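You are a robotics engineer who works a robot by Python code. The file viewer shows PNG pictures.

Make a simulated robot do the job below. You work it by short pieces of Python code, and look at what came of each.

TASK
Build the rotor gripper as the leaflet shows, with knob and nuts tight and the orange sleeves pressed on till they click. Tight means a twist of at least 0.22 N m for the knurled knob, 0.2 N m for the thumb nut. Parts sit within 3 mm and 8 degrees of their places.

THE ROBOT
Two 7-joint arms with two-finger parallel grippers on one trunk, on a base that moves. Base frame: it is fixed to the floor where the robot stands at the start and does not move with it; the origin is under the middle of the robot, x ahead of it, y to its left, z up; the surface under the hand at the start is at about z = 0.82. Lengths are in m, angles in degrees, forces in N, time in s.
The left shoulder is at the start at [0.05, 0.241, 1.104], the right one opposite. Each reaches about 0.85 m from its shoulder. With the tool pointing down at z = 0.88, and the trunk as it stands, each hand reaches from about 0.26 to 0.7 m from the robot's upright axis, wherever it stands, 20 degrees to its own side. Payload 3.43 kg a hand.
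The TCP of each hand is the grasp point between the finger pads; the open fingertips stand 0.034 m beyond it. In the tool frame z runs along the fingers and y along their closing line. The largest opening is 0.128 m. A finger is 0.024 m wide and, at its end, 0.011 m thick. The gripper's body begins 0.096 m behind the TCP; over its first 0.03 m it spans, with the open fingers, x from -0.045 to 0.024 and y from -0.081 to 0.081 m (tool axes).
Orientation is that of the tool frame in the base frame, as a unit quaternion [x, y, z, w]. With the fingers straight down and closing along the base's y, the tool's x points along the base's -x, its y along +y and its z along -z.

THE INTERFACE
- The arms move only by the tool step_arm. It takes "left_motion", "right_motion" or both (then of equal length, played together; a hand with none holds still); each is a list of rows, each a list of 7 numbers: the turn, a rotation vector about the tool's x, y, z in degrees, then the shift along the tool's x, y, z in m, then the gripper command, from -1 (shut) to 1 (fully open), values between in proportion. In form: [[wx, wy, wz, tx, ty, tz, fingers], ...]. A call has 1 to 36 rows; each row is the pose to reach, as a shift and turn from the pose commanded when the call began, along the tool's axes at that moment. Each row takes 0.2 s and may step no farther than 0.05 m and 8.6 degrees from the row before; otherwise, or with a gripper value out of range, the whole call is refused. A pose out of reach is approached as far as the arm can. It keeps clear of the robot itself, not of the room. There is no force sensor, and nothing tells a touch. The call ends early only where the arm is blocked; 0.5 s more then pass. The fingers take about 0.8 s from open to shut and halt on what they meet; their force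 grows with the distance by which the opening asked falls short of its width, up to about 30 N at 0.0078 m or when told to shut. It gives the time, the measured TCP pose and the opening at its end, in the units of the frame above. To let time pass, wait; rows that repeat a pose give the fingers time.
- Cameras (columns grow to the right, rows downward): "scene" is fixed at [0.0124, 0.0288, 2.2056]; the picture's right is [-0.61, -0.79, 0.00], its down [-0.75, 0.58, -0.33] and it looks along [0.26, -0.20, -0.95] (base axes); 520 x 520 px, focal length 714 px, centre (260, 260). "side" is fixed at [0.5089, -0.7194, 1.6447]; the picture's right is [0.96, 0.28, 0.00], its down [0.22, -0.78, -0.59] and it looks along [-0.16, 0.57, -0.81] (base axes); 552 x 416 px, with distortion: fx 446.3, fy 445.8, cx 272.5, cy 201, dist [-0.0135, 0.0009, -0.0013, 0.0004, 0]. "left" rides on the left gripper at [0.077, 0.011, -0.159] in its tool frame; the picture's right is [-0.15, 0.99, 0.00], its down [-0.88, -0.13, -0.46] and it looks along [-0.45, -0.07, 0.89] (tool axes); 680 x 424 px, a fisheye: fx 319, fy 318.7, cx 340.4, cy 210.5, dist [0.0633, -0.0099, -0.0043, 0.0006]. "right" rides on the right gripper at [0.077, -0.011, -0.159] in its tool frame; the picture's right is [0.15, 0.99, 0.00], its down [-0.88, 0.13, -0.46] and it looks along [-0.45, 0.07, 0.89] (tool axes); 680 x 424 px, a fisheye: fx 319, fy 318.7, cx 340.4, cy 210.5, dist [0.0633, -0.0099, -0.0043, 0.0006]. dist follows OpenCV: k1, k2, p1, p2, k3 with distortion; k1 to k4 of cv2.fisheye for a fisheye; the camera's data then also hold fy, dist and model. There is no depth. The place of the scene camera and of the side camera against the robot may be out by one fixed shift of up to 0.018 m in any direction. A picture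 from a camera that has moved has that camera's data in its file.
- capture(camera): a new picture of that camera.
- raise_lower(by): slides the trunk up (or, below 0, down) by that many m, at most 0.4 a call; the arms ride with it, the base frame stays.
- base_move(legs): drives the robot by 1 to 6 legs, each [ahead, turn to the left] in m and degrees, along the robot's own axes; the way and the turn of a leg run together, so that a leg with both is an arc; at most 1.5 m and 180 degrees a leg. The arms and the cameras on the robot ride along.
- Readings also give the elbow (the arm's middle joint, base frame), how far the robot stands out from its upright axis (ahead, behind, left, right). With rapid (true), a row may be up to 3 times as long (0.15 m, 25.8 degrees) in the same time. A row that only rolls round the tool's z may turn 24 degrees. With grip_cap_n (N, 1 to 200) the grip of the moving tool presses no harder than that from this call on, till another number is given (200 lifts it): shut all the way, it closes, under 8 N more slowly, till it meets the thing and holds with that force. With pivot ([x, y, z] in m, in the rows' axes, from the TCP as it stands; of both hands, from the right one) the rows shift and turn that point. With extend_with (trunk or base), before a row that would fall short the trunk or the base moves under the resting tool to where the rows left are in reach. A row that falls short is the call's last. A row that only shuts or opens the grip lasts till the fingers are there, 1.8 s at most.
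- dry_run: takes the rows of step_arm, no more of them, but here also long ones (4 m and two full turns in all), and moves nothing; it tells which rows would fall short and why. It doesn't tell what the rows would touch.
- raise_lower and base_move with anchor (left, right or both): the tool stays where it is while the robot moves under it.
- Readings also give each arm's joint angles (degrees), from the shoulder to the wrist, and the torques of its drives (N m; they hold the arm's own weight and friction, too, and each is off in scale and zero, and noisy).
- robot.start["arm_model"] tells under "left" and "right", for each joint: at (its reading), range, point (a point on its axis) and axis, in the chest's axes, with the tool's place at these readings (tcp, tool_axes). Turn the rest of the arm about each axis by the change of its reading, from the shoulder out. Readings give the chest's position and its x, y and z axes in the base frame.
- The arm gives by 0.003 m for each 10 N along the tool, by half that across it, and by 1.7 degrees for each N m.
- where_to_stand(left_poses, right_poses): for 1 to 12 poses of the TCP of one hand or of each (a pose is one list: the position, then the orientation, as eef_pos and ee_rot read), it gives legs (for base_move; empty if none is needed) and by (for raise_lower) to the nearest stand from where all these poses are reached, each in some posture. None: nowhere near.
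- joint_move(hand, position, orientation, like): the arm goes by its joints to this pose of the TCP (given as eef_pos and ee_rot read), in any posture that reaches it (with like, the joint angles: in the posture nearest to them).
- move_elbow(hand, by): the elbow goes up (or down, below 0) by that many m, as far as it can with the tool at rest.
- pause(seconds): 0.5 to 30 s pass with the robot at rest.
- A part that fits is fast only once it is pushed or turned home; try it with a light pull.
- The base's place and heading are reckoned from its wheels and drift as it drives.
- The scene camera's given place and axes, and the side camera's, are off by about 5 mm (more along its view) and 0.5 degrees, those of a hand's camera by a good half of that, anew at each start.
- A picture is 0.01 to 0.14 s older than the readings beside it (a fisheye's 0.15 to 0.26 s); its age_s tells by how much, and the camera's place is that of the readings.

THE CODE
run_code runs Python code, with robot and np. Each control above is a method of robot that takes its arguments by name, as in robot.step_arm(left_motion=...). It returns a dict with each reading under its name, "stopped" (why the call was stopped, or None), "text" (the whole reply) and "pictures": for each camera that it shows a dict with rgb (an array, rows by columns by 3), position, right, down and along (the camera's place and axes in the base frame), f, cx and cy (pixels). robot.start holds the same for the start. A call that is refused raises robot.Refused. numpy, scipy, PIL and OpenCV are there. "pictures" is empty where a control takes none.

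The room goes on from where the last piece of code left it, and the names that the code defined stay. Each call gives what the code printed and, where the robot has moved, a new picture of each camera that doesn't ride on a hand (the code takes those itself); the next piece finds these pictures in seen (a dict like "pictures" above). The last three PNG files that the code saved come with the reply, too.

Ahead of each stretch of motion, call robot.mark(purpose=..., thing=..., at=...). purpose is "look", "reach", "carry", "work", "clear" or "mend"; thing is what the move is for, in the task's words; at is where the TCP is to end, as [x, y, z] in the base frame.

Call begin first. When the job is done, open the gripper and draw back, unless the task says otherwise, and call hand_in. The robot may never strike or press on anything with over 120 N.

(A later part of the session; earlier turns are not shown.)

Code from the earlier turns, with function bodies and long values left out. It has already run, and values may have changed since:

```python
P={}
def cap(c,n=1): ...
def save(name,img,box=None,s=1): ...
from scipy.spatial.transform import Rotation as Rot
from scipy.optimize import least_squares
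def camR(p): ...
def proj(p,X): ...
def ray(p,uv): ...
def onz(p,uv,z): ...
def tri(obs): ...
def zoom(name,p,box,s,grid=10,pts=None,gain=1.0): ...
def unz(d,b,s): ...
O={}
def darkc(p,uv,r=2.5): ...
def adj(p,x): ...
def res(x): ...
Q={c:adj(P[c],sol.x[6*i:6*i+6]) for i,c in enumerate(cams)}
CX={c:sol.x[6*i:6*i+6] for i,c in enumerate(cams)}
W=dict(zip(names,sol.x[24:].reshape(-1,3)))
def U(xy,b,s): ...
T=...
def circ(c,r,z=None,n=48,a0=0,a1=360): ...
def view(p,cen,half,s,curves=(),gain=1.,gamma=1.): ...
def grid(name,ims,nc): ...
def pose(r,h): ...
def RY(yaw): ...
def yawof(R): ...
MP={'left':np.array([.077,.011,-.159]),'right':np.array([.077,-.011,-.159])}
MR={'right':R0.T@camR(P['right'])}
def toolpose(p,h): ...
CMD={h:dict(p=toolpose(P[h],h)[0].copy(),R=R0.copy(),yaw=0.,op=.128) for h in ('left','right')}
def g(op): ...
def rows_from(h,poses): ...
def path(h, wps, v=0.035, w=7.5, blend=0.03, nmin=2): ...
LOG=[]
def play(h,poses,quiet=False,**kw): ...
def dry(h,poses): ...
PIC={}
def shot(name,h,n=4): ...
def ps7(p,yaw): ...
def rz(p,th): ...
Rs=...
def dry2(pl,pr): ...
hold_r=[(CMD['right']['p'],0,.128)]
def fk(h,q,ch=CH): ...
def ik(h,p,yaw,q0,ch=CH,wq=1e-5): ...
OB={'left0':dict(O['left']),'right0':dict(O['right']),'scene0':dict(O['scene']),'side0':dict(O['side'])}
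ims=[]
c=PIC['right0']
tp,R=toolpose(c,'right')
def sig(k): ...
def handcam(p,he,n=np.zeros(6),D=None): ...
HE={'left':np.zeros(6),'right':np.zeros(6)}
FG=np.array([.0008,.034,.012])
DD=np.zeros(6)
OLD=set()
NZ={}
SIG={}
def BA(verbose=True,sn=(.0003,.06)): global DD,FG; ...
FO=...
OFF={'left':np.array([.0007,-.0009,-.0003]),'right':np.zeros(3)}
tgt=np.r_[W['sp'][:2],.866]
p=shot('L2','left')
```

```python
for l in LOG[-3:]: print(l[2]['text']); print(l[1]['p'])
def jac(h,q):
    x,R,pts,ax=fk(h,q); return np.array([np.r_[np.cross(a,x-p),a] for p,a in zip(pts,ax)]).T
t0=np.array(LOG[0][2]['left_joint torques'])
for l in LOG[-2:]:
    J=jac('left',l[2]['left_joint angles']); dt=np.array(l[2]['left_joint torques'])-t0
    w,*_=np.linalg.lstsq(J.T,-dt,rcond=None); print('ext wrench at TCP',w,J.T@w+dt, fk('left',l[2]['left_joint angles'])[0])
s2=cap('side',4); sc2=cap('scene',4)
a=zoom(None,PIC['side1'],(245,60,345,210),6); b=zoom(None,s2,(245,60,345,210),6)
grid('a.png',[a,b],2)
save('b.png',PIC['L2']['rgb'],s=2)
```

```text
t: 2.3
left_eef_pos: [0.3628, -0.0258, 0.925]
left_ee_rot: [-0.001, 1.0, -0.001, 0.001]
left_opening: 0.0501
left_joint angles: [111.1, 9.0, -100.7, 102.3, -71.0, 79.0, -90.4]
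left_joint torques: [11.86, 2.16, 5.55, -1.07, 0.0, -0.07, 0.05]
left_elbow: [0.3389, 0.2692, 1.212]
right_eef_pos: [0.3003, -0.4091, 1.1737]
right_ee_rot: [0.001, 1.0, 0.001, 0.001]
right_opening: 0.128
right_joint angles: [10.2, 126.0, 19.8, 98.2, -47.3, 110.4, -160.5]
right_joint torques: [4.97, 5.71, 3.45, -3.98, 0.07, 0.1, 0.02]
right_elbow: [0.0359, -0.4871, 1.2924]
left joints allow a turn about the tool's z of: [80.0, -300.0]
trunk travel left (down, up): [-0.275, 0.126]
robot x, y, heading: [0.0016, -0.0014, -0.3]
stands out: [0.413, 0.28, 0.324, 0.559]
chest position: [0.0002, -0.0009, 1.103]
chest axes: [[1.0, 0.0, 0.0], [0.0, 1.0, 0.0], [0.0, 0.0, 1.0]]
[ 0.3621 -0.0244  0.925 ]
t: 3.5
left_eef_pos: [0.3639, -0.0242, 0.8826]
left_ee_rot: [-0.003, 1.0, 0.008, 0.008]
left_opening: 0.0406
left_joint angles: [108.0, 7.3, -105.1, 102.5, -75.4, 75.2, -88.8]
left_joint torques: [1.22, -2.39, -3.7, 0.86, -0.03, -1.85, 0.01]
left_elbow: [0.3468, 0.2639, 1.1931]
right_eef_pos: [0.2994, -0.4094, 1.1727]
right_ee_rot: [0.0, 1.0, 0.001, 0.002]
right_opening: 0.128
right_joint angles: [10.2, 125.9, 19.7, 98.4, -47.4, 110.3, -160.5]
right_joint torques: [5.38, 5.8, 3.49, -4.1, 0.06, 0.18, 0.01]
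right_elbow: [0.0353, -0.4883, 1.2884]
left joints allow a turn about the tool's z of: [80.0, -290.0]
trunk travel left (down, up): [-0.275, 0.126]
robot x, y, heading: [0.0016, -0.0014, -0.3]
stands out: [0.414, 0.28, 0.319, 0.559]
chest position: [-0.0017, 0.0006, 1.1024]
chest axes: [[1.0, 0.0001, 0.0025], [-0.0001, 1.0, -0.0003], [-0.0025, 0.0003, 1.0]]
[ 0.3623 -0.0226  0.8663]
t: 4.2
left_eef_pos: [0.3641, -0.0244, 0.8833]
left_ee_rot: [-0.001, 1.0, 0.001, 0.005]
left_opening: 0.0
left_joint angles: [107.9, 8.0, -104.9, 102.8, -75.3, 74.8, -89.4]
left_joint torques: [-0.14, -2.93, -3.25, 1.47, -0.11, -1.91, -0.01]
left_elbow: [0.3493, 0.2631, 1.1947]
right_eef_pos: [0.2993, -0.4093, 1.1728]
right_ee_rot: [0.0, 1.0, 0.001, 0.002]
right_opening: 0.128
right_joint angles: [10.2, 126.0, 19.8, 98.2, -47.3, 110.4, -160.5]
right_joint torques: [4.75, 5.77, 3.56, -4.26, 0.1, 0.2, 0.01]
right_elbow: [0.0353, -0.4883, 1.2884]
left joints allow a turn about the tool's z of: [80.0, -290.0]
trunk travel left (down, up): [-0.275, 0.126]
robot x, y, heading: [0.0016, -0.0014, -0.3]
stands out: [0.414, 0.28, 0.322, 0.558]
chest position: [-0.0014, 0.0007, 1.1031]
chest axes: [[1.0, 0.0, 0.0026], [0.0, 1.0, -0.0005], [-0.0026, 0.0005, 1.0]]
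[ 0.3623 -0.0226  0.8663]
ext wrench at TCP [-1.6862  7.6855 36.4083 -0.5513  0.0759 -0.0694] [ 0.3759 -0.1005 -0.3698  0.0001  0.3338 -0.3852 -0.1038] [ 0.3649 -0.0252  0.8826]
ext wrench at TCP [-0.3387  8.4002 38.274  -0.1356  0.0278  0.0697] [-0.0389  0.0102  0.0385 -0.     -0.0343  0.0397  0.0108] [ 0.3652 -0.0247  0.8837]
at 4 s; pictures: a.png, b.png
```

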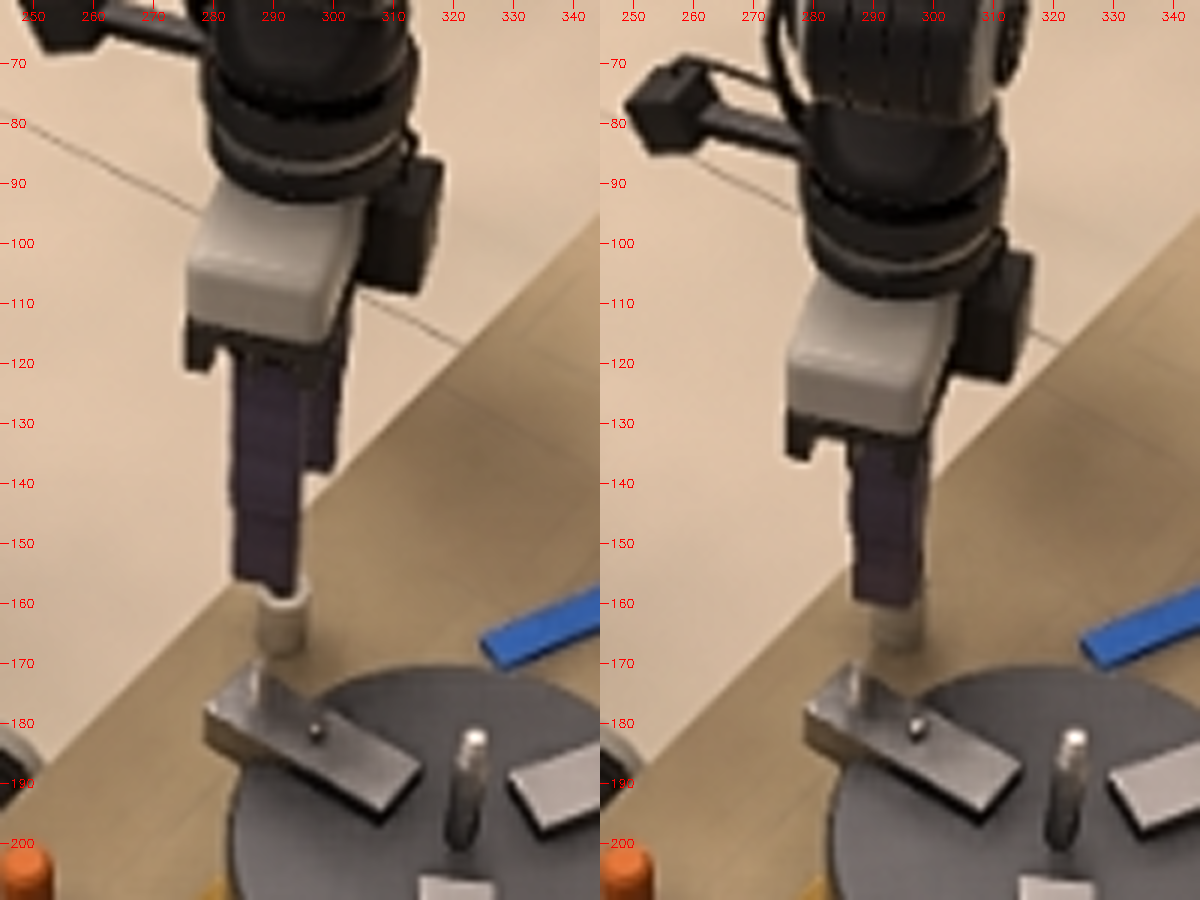

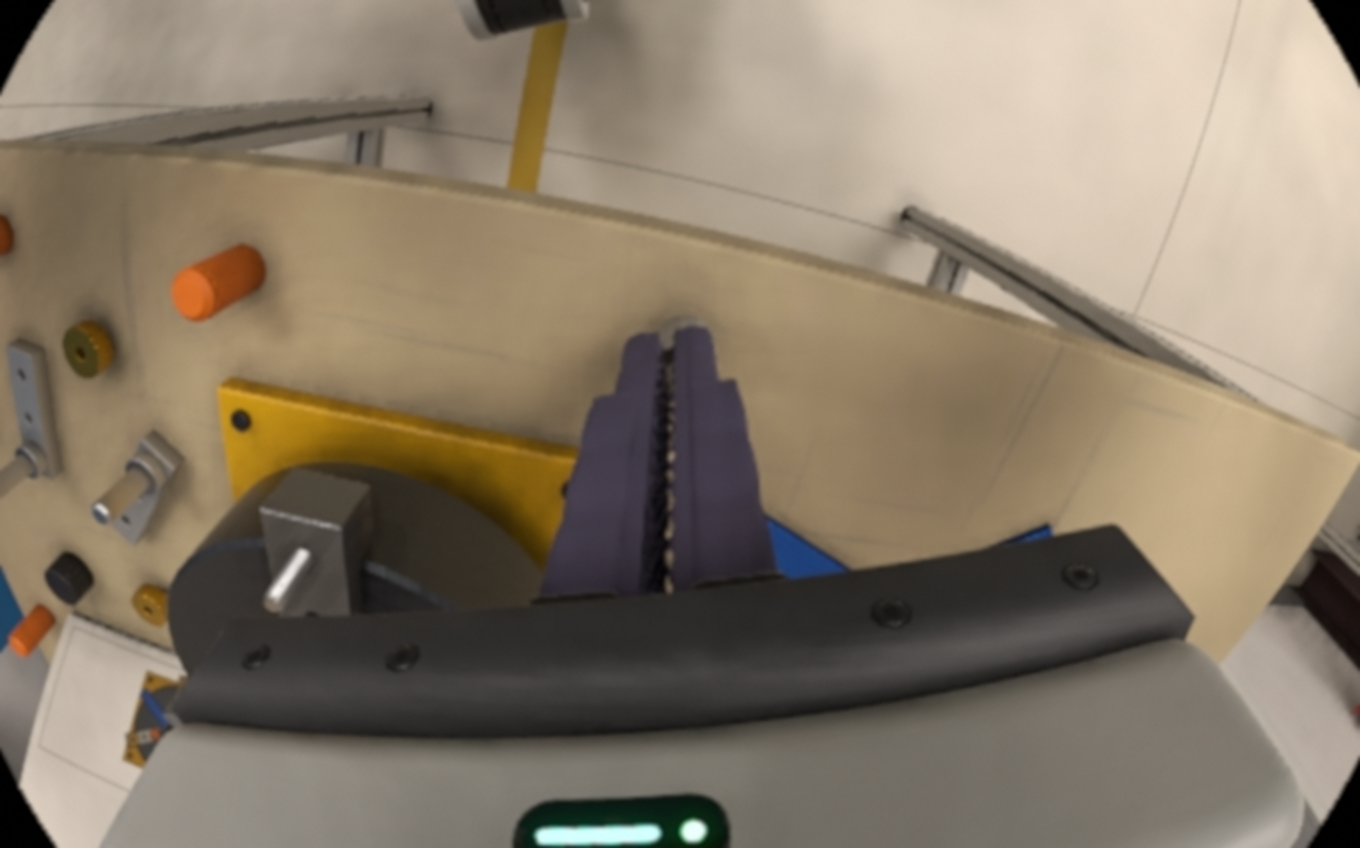

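```python
qL=handcam(PIC['L2'],HE['left'])
sp=W['sp']
cv_=[circ(sp,.0115,n=30),circ(sp,.0115,.8225,n=30),circ(sp,.0058,n=16)]
ims=[view(qL,sp,40,8,cv_,gamma=.55),view(Q['L1'],sp,40,8,cv_,gamma=.7),view(adj(s2,CX['side']),sp,20,16,cv_,gamma=.7),view(adj(PIC['side1'],CX['side']),sp,20,16,cv_,gamma=.7)]
grid('a.png',ims,2)
for k in ['B1','nB','j2e','j2m','s1t','S2']: print(k,proj(qL,W[k]))
print(darkc(PIC['L2'],(120,210),6),darkc(PIC['L2'],(40,176),3))
```

```text
B1 [[123.6165 206.3235]]
nB [[ 43.6594 172.4393]]
j2e [[ 14.1658 183.1885]]
j2m [[ 17.4131 205.0153]]
s1t [[138.7843 294.913 ]]
S2 [[100.3557 143.6049]]
[120.2289 209.966 ] [ 39.9132 175.9014]
at 4 s; pictures: a.png
```

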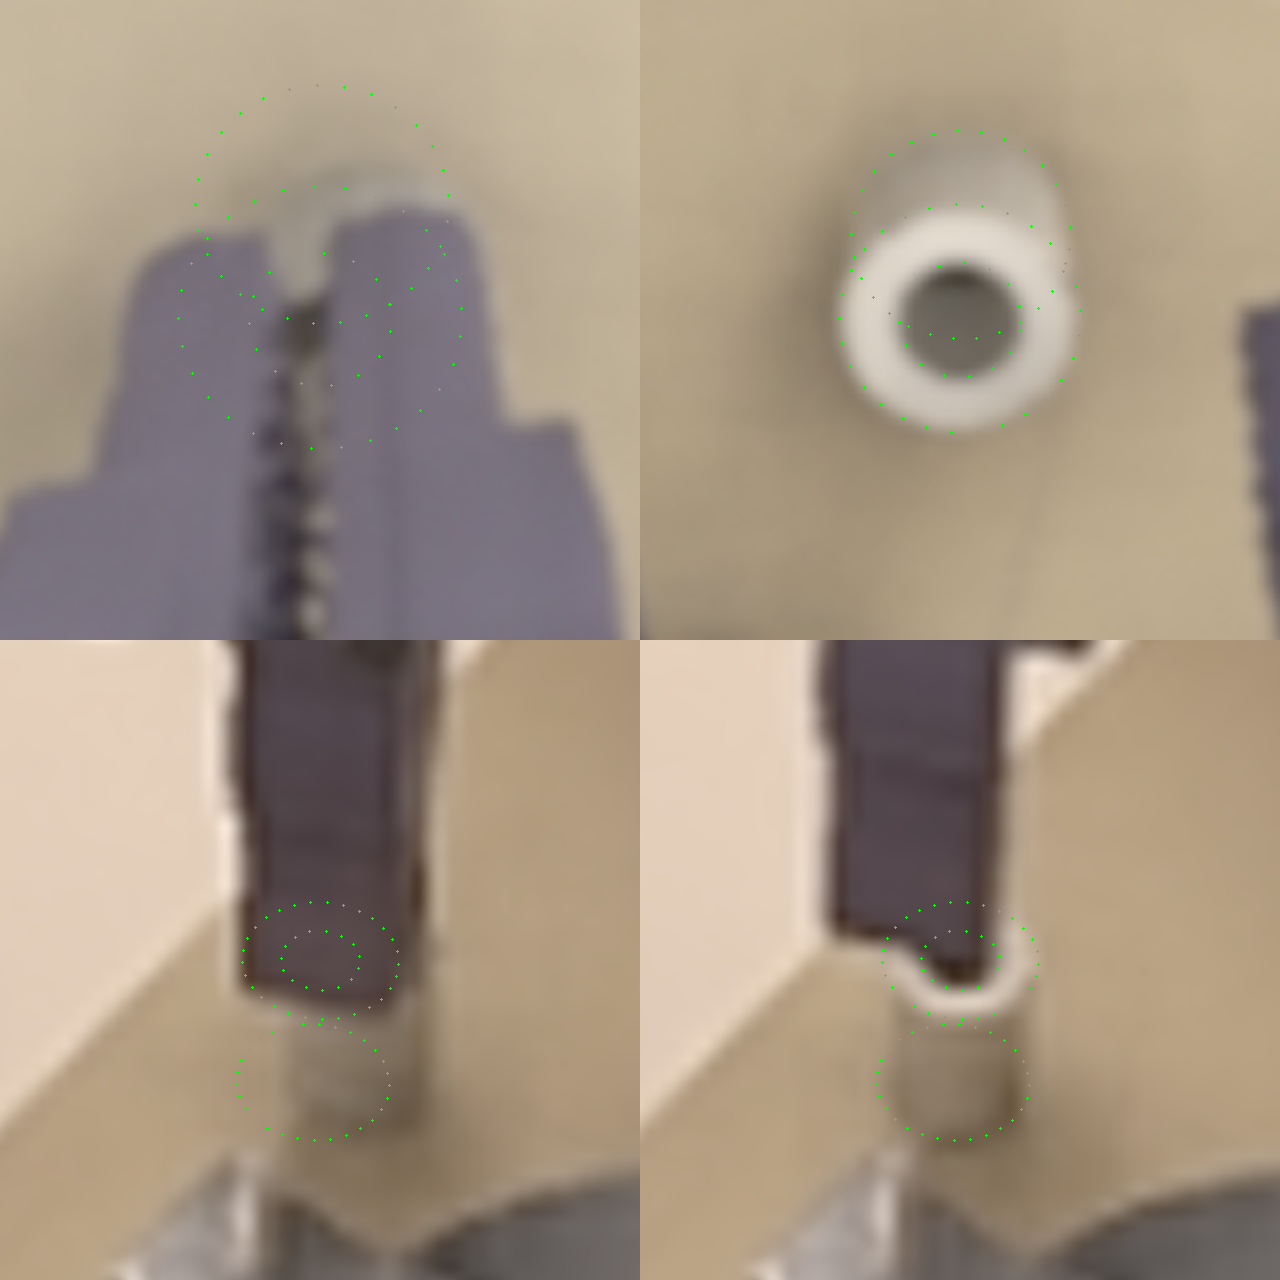

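```python
p0=CMD['left']['p'].copy()
robot.mark(purpose='mend',thing='white spacer',at=[.368,-.021,.905])
ps=[(p0+[0,0,.01],0,0.),(p0+[0,0,.02],0,0.),(p0+[0,0,.03],0,0.),(p0+[.002,.001,.037],0,0.),(p0+[.004,.002,.039],0,.052),(p0+[.005,.0025,.039],0,.052)]
print(np.round(rows_from('left',ps),4))
r=play('left',ps)
p=shot('L3','left')
q=handcam(p,HE['left'])
for k,rr in (('B1',6),('nB',3),('j2e',3),('j2m',3)):
    u=proj(q,W[k])[0]; print(k,u,darkc(p,u,rr)-u)
zoom('a.png',p,(240,110,440,270),6)
```

```text
[[ 0.      0.      0.      0.      0.     -0.01   -1.    ]
 [ 0.      0.      0.      0.      0.     -0.02   -1.    ]
 [ 0.      0.      0.      0.      0.     -0.03   -1.    ]
 [ 0.      0.      0.     -0.002   0.001  -0.037  -1.    ]
 [ 0.      0.      0.     -0.004   0.002  -0.039  -0.1875]
 [ 0.      0.      0.     -0.005   0.0025 -0.039  -0.1875]]
t 5.7 stopped None meas-cmd mm [-0.9 -1.5  0.1] rot [ 0.   -0.11 -0.11] op 0.0523
  q [109.5, 9.2, -102.6, 102.3, -72.9, 77.3, -91.0] tau [12.07, 1.76, 5.61, -0.91, -0.08, -0.13, 0.11] chest [0.0, 0.0012, 1.1027]
L3 cam-derived tool - cmd mm [-0.04 -0.75  0.37] rot [-0.06 -0.11  0.02]
B1 [133.0832 194.7623] [-0.127   0.2819]
nB [ 56.5017 163.1318] [-0.2571  0.2312]
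j2e [ 26.5502 174.1936] [-0.37    0.4333]
j2m [ 28.932 195.413] [-0.2616  0.3853]
at 6 s; pictures: scene, side, a.png
```

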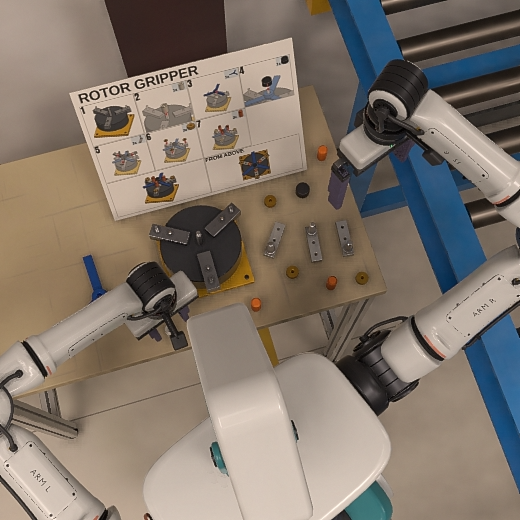

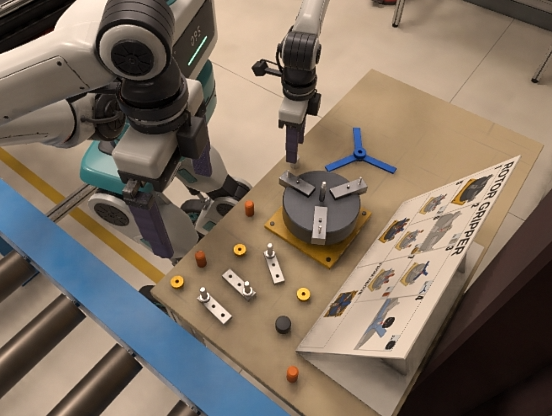

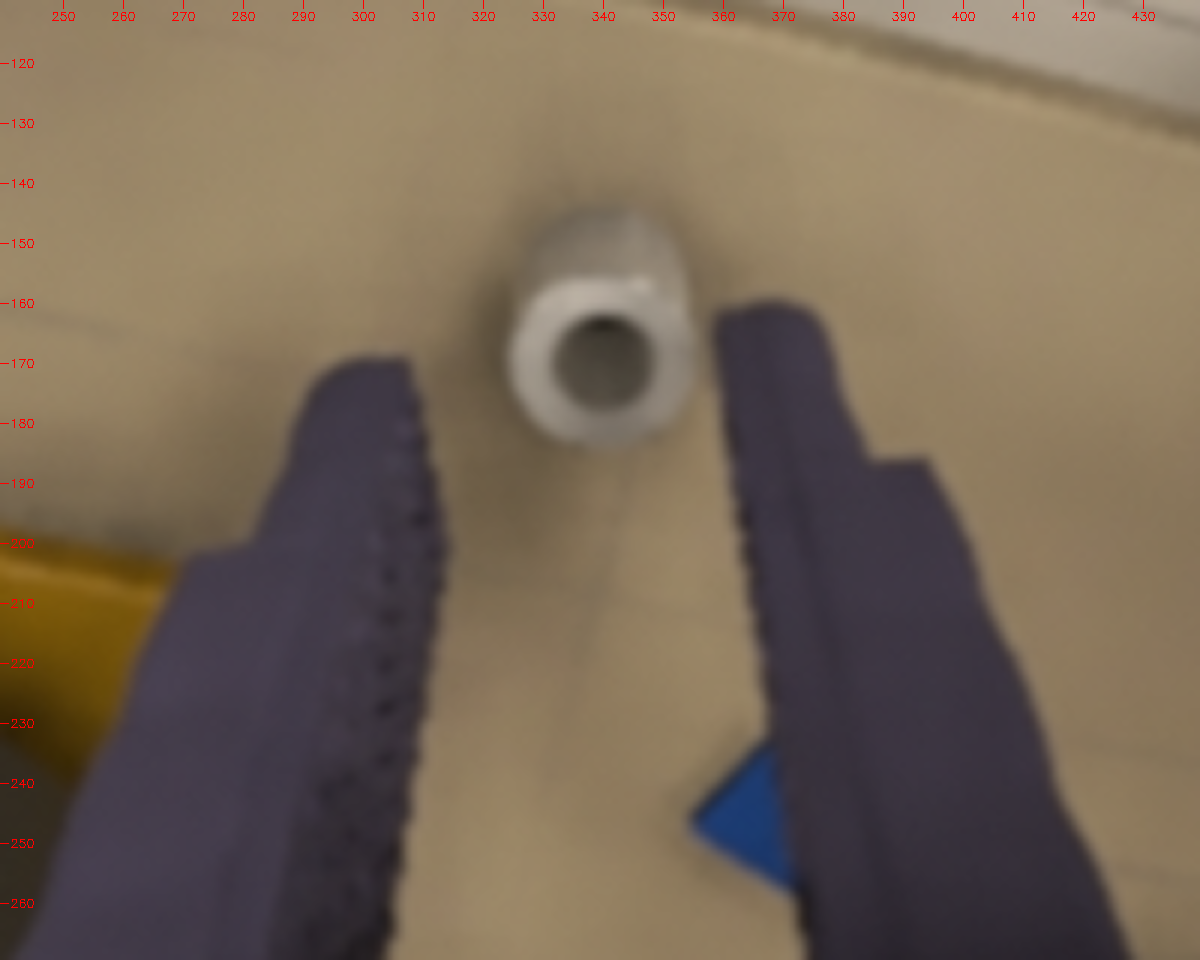

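```python
r=robot.capture(camera='left'); print({k:v for k,v in r.items() if k!='pictures'}); p=r['pictures']['left']; print(p['age_s'],p['position'],PIC['L3']['age_s'],PIC['L3']['position'])
zoom('a.png',p,(240,110,440,270),4)
```

```text
{'stopped': None, 'text': 'taken', 'taken': ''}
0.176 [ 0.2899 -0.0097  1.0645] 0.176 [ 0.2899 -0.0097  1.0645]
at 6 s; pictures: a.png
```

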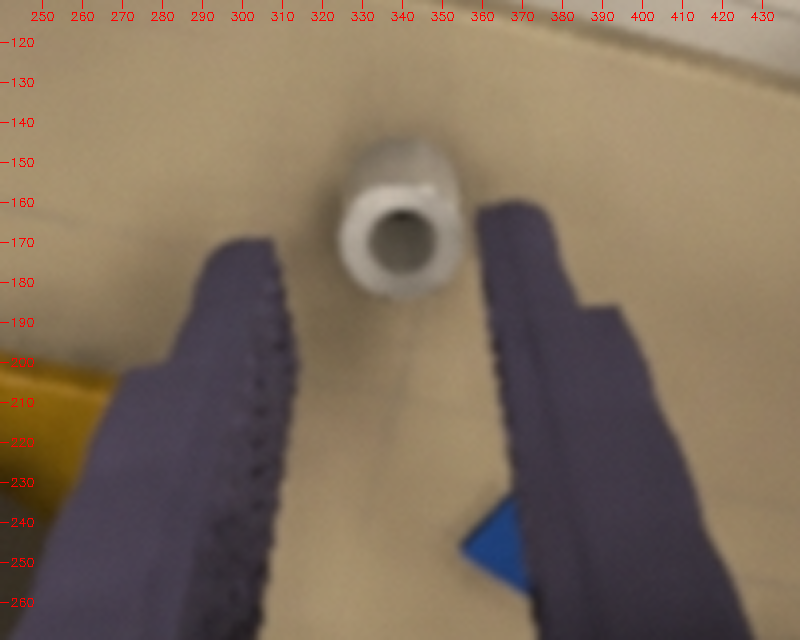

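```python
def rest(h,s=.5):
    r=robot.pause(seconds=s); c=CMD[h]; pm,Rm=pose(r,h); LOG.append((h,dict(c),r))
    print('rest t',r['t'],'meas-cmd mm',np.round((pm-c['p'])*1000,1),'rot',np.round(Rot.from_matrix(Rm@c['R'].T).as_rotvec(degrees=True),2),'op',r[h+'_opening'],'tau',r[h+'_joint torques'])
    return r
rest('left')
p=shot('L3','left',3)
q=handcam(p,HE['left'])
for k,rr in (('B1',6),('nB',3),('j2e',3),('j2m',3)):
    u=proj(q,W[k])[0]; print(k,u,darkc(p,u,rr)-u)
u=darkc(p,(340,170),10); print(u,onz(q,u,W['sp'][2]),q['tp'])
zoom('a.png',p,(240,110,440,270),6)
```

```text
rest t 6.2 meas-cmd mm [-0.9 -1.4 -0.2] rot [ 0.   -0.11  0.  ] op 0.0523 tau [11.96, 1.31, 5.58, -1.1, 0.03, -0.05, 0.06]
L3 cam-derived tool - cmd mm [-0.01 -0.58 -0.02] rot [-0.04 -0.12  0.02]
B1 [132.6336 194.963 ] [-0.2303  0.0388]
nB [ 56.025  163.3062] [-0.2657  0.11  ]
j2e [ 26.105  174.3695] [-0.4192  0.0995]
j2m [ 28.5058 195.6   ] [-0.2644  0.0732]
[339.4518 169.7268] [ 0.3675 -0.0183  0.85  ] [ 0.3673 -0.0207  0.9053]
at 6 s; pictures: scene, side, a.png
```

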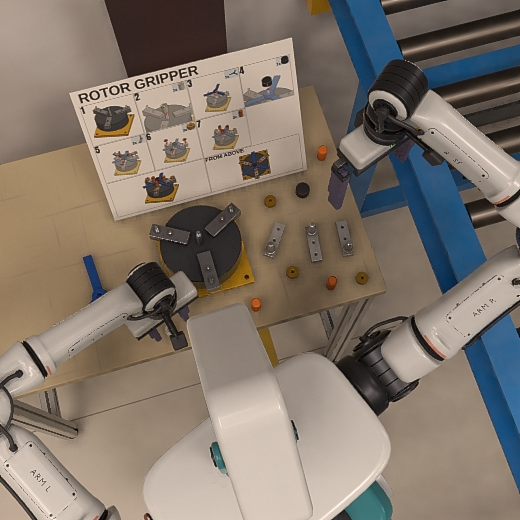

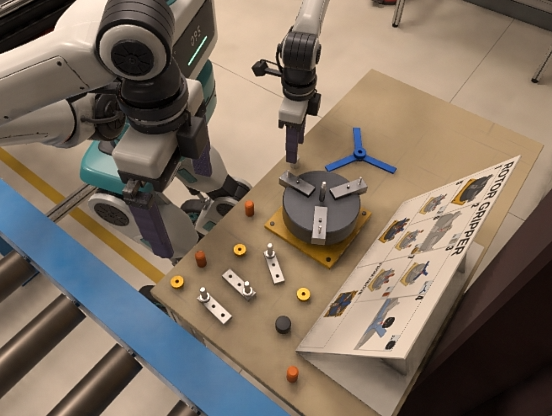

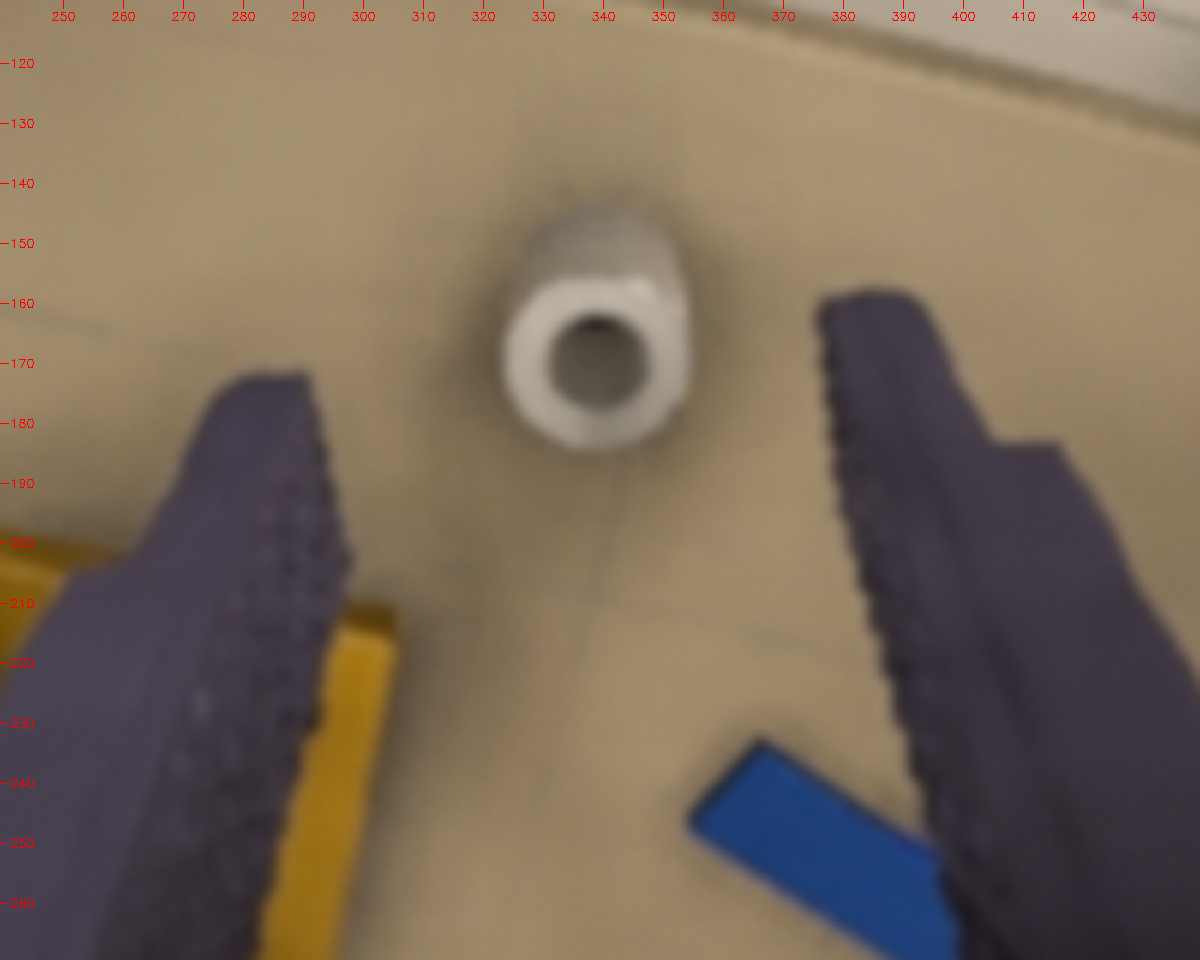

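```python
OB['L3']={k:darkc(p,proj(q,W[k])[0],rr) for k,rr in (('B1',6),('nB',3),('j2e',3),('j2m',3))}
OFF['left']=np.array([0,-.0006,0])
tgt=np.array([.3675,-.0183,.866])
robot.mark(purpose='reach',thing='white spacer',at=tgt.tolist())
p0=CMD['left']['p']; p1=tgt-OFF['left']
ps=[(np.r_[p1[:2],z],0,.052) for z in (.898,.888,.878,.870,.866)]
r=play('left',ps)
if abs(r['left_eef_pos'][2]-.866)<.002:
    r=play('left',[(CMD['left']['p'],0,0.)])
    rest('left'); p=shot('L4','left',3); zoom('a.png',p,(240,110,440,270),6)
```

```text
t 7.6 stopped None meas-cmd mm [-0.3 -1.7 -0.8] rot [ 0.11 -0.11 -0.11] op 0.0523
  q [106.0, 8.6, -106.7, 103.0, -77.4, 73.1, -89.8] tau [11.92, 0.94, 5.59, -1.21, -0.08, -0.11, 0.1] chest [0.0004, -0.0012, 1.1045]
t 8.5 stopped None meas-cmd mm [-0.3 -1.7 -1. ] rot [ 0.11 -0.11 -0.11] op 0.0207
  q [106.0, 8.6, -106.7, 103.0, -77.4, 73.1, -89.8] tau [12.79, 1.06, 5.77, -0.86, 0.01, -0.01, 0.05] chest [0.0004, -0.0012, 1.1045]
rest t 9.0 meas-cmd mm [-0.3 -1.7 -0.9] rot [ 0.11 -0.11 -0.11] op 0.0207 tau [12.72, 1.23, 5.86, -0.57, 0.05, -0.06, 0.08]
L4 cam-derived tool - cmd mm [ 0.82 -1.53 -0.82] rot [ 0.13 -0.15  0.01]
at 9 s; pictures: scene, side, a.png
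```

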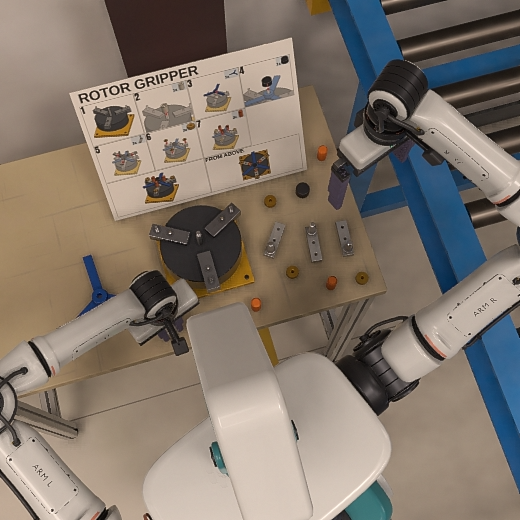

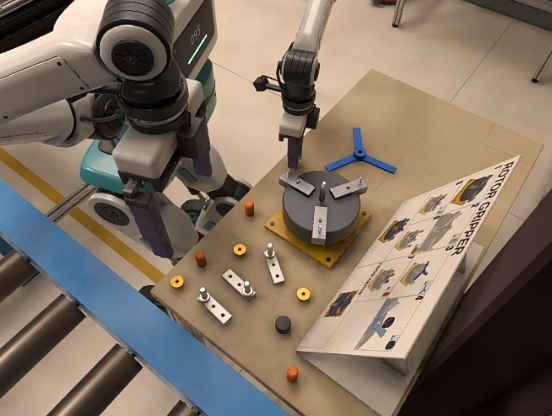

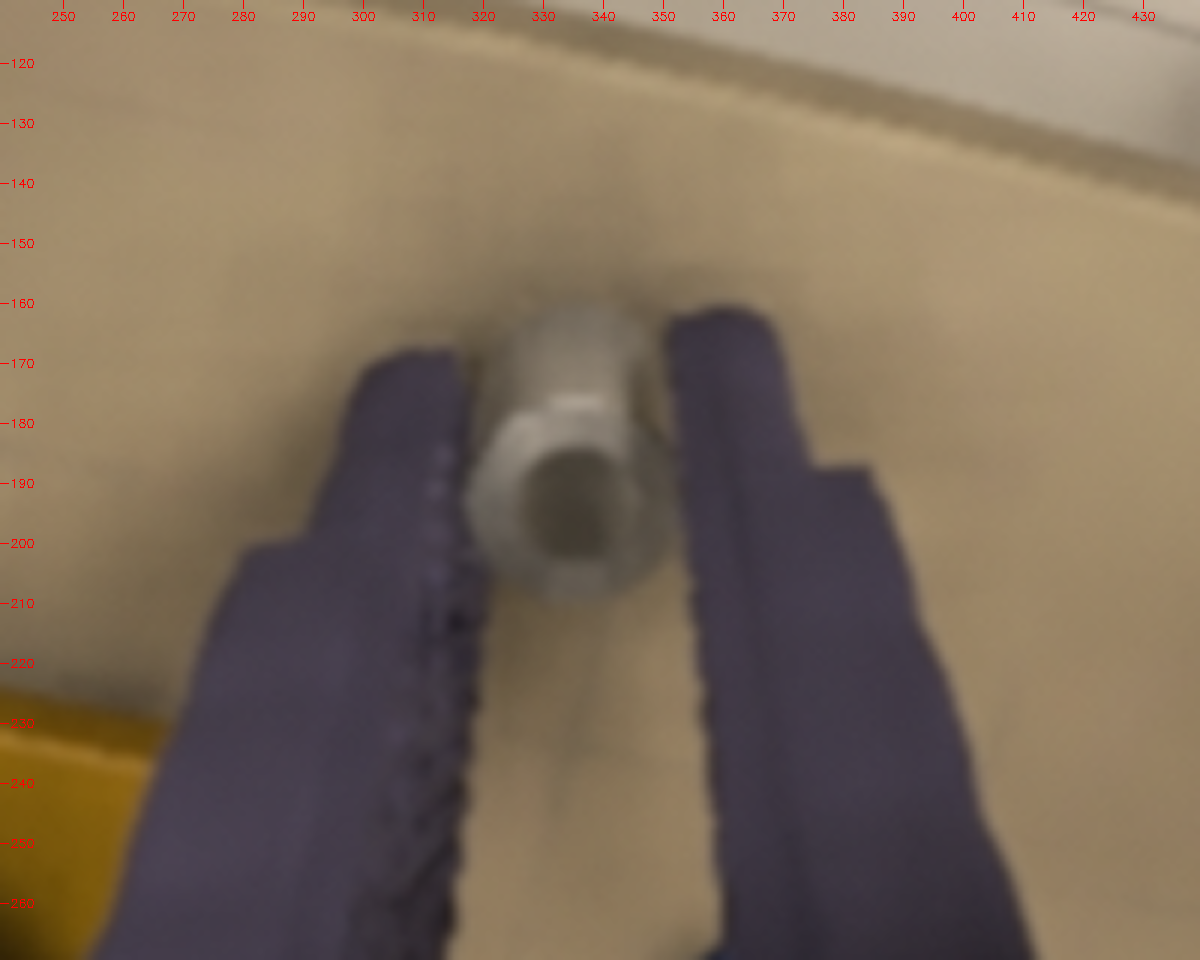

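```python
q=handcam(p,HE['left'])
OB['L4']={k:darkc(p,proj(q,W[k])[0],rr) for k,rr in (('B1',6),('nB',3),('j2e',3),('j2m',3))}
print({k:v-proj(q,W[k])[0] for k,v in OB['L4'].items()})
robot.mark(purpose='carry',thing='white spacer',at=[.459,-.163,1.04])
p0=CMD['left']['p']
r=play('left',path('left',[(p0+[0,0,.06],0,0),(p0+[.04,-.02,.174],0,0)]))
before=r
r=robot.base_move(legs=[[0,-9]]); print(r['text'])
```

```text
{'B1': array([-0.4875,  0.7066]), 'nB': array([-0.2026,  0.5117]), 'j2e': array([ 9.8133, -1.5811]), 'j2m': array([-0.2229,  0.2124])}
t 10.8 stopped None meas-cmd mm [-0.7 -1.7 -0.9] rot [ 0.11 -0.11 -0.11] op 0.0207
  q [118.2, 5.0, -93.2, 82.6, -62.1, 93.0, -102.6] tau [13.13, 2.61, 5.54, -2.0, -0.05, -0.09, 0.06] chest [-0.0004, 0.0003, 1.1044]
t: 12.0
left_eef_pos: [0.3939, -0.1053, 1.0383]
left_ee_rot: [0.08, 0.997, 0.0, 0.001]
left_opening: 0.0207
left_joint angles: [118.2, 4.9, -93.3, 82.5, -62.2, 93.0, -102.5]
left_joint torques: [12.29, 2.83, 5.89, -1.68, 0.01, -0.08, 0.03]
left_elbow: [0.3601, 0.1924, 1.2516]
right_eef_pos: [0.2314, -0.4525, 1.1731]
right_ee_rot: [0.08, 0.997, 0.0, 0.0]
right_opening: 0.128
right_joint angles: [10.3, 125.9, 19.7, 98.4, -47.4, 110.4, -160.5]
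right_joint torques: [4.48, 6.15, 3.29, -4.14, 0.08, 0.14, 0.03]
right_elbow: [-0.0427, -0.4888, 1.2915]
trunk travel left (down, up): [-0.275, 0.126]
robot x, y, heading: [-0.0009, 0.0013, -9.1]
stands out: [0.452, 0.28, 0.303, 0.559]
chest position: [-0.0002, 0.0005, 1.1044]
chest axes: [[0.9873, -0.1591, -0.0001], [0.1591, 0.9873, -0.0002], [0.0002, 0.0002, 1.0]]
at 12 s; pictures: scene, side
```

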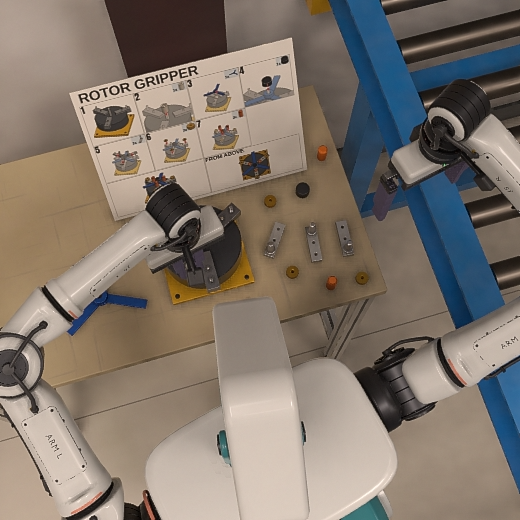

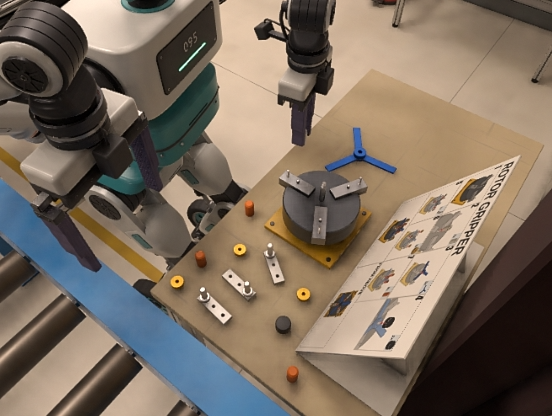

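```python
del OB['L4']['j2e']
OLD=set(n for n in PIC if 'hand' in PIC[n])
TH=-9.154
for h in ('left','right'):
    c=CMD[h]; CMD[h]=dict(p=rz(c['p'],TH),R=RY(TH),yaw=TH,op=c['op'])
    print(h,pose(r,h)[0]-CMD[h]['p'])
cen=(W['B2']+W['B3'])/2; print(cen,W['cst'])
tgt=np.array([.4595,-.163,1.04])
ps=path('left',[(tgt+[0,.001,0],TH,0)],v=.03)
dry('left',ps+[(tgt-[0,0,.1],TH,0)])
r=play('left',ps); rest('left'); p=shot('L5','left',3)
PIC['R1']=shot('R1','right',3); PIC['side2']=cap('side',3)
zoom('a.png',p,(180,30,500,310),4.3)
save('b.png',PIC['R1']['rgb'],s=2)
```

```text
left [-0.0024 -0.0033 -0.0017]
right [-0.0001 -0.0003 -0.0008]
[ 0.4595 -0.1636  0.8336] [ 0.4586 -0.163   0.9574]
every row is in reach
t 13.4 stopped None meas-cmd mm [-1.8 -1.2 -1.5] rot [ 0.11 -0.12 -0.02] op 0.0207
  q [114.3, -10.5, -95.0, 51.3, -65.6, 97.7, -117.7] tau [14.85, 3.68, 4.17, -1.56, -0.04, -0.1, 0.07] chest [-0.0003, 0.0003, 1.1044]
rest t 13.9 meas-cmd mm [-2.1 -1.1 -1. ] rot [ 0.11 -0.12 -0.02] op 0.0207 tau [14.37, 3.84, 4.27, -1.89, 0.0, -0.04, 0.02]
L5 cam-derived tool - cmd mm [-1.03 -2.12 -1.32] rot [ 0.06 -0.08 -0.06]
R1 cam-derived tool - cmd mm [-1.08 -0.69  1.53] rot [-0.02 -0.02 -0.09]
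at 14 s; pictures: scene, side, a.png, b.png
```

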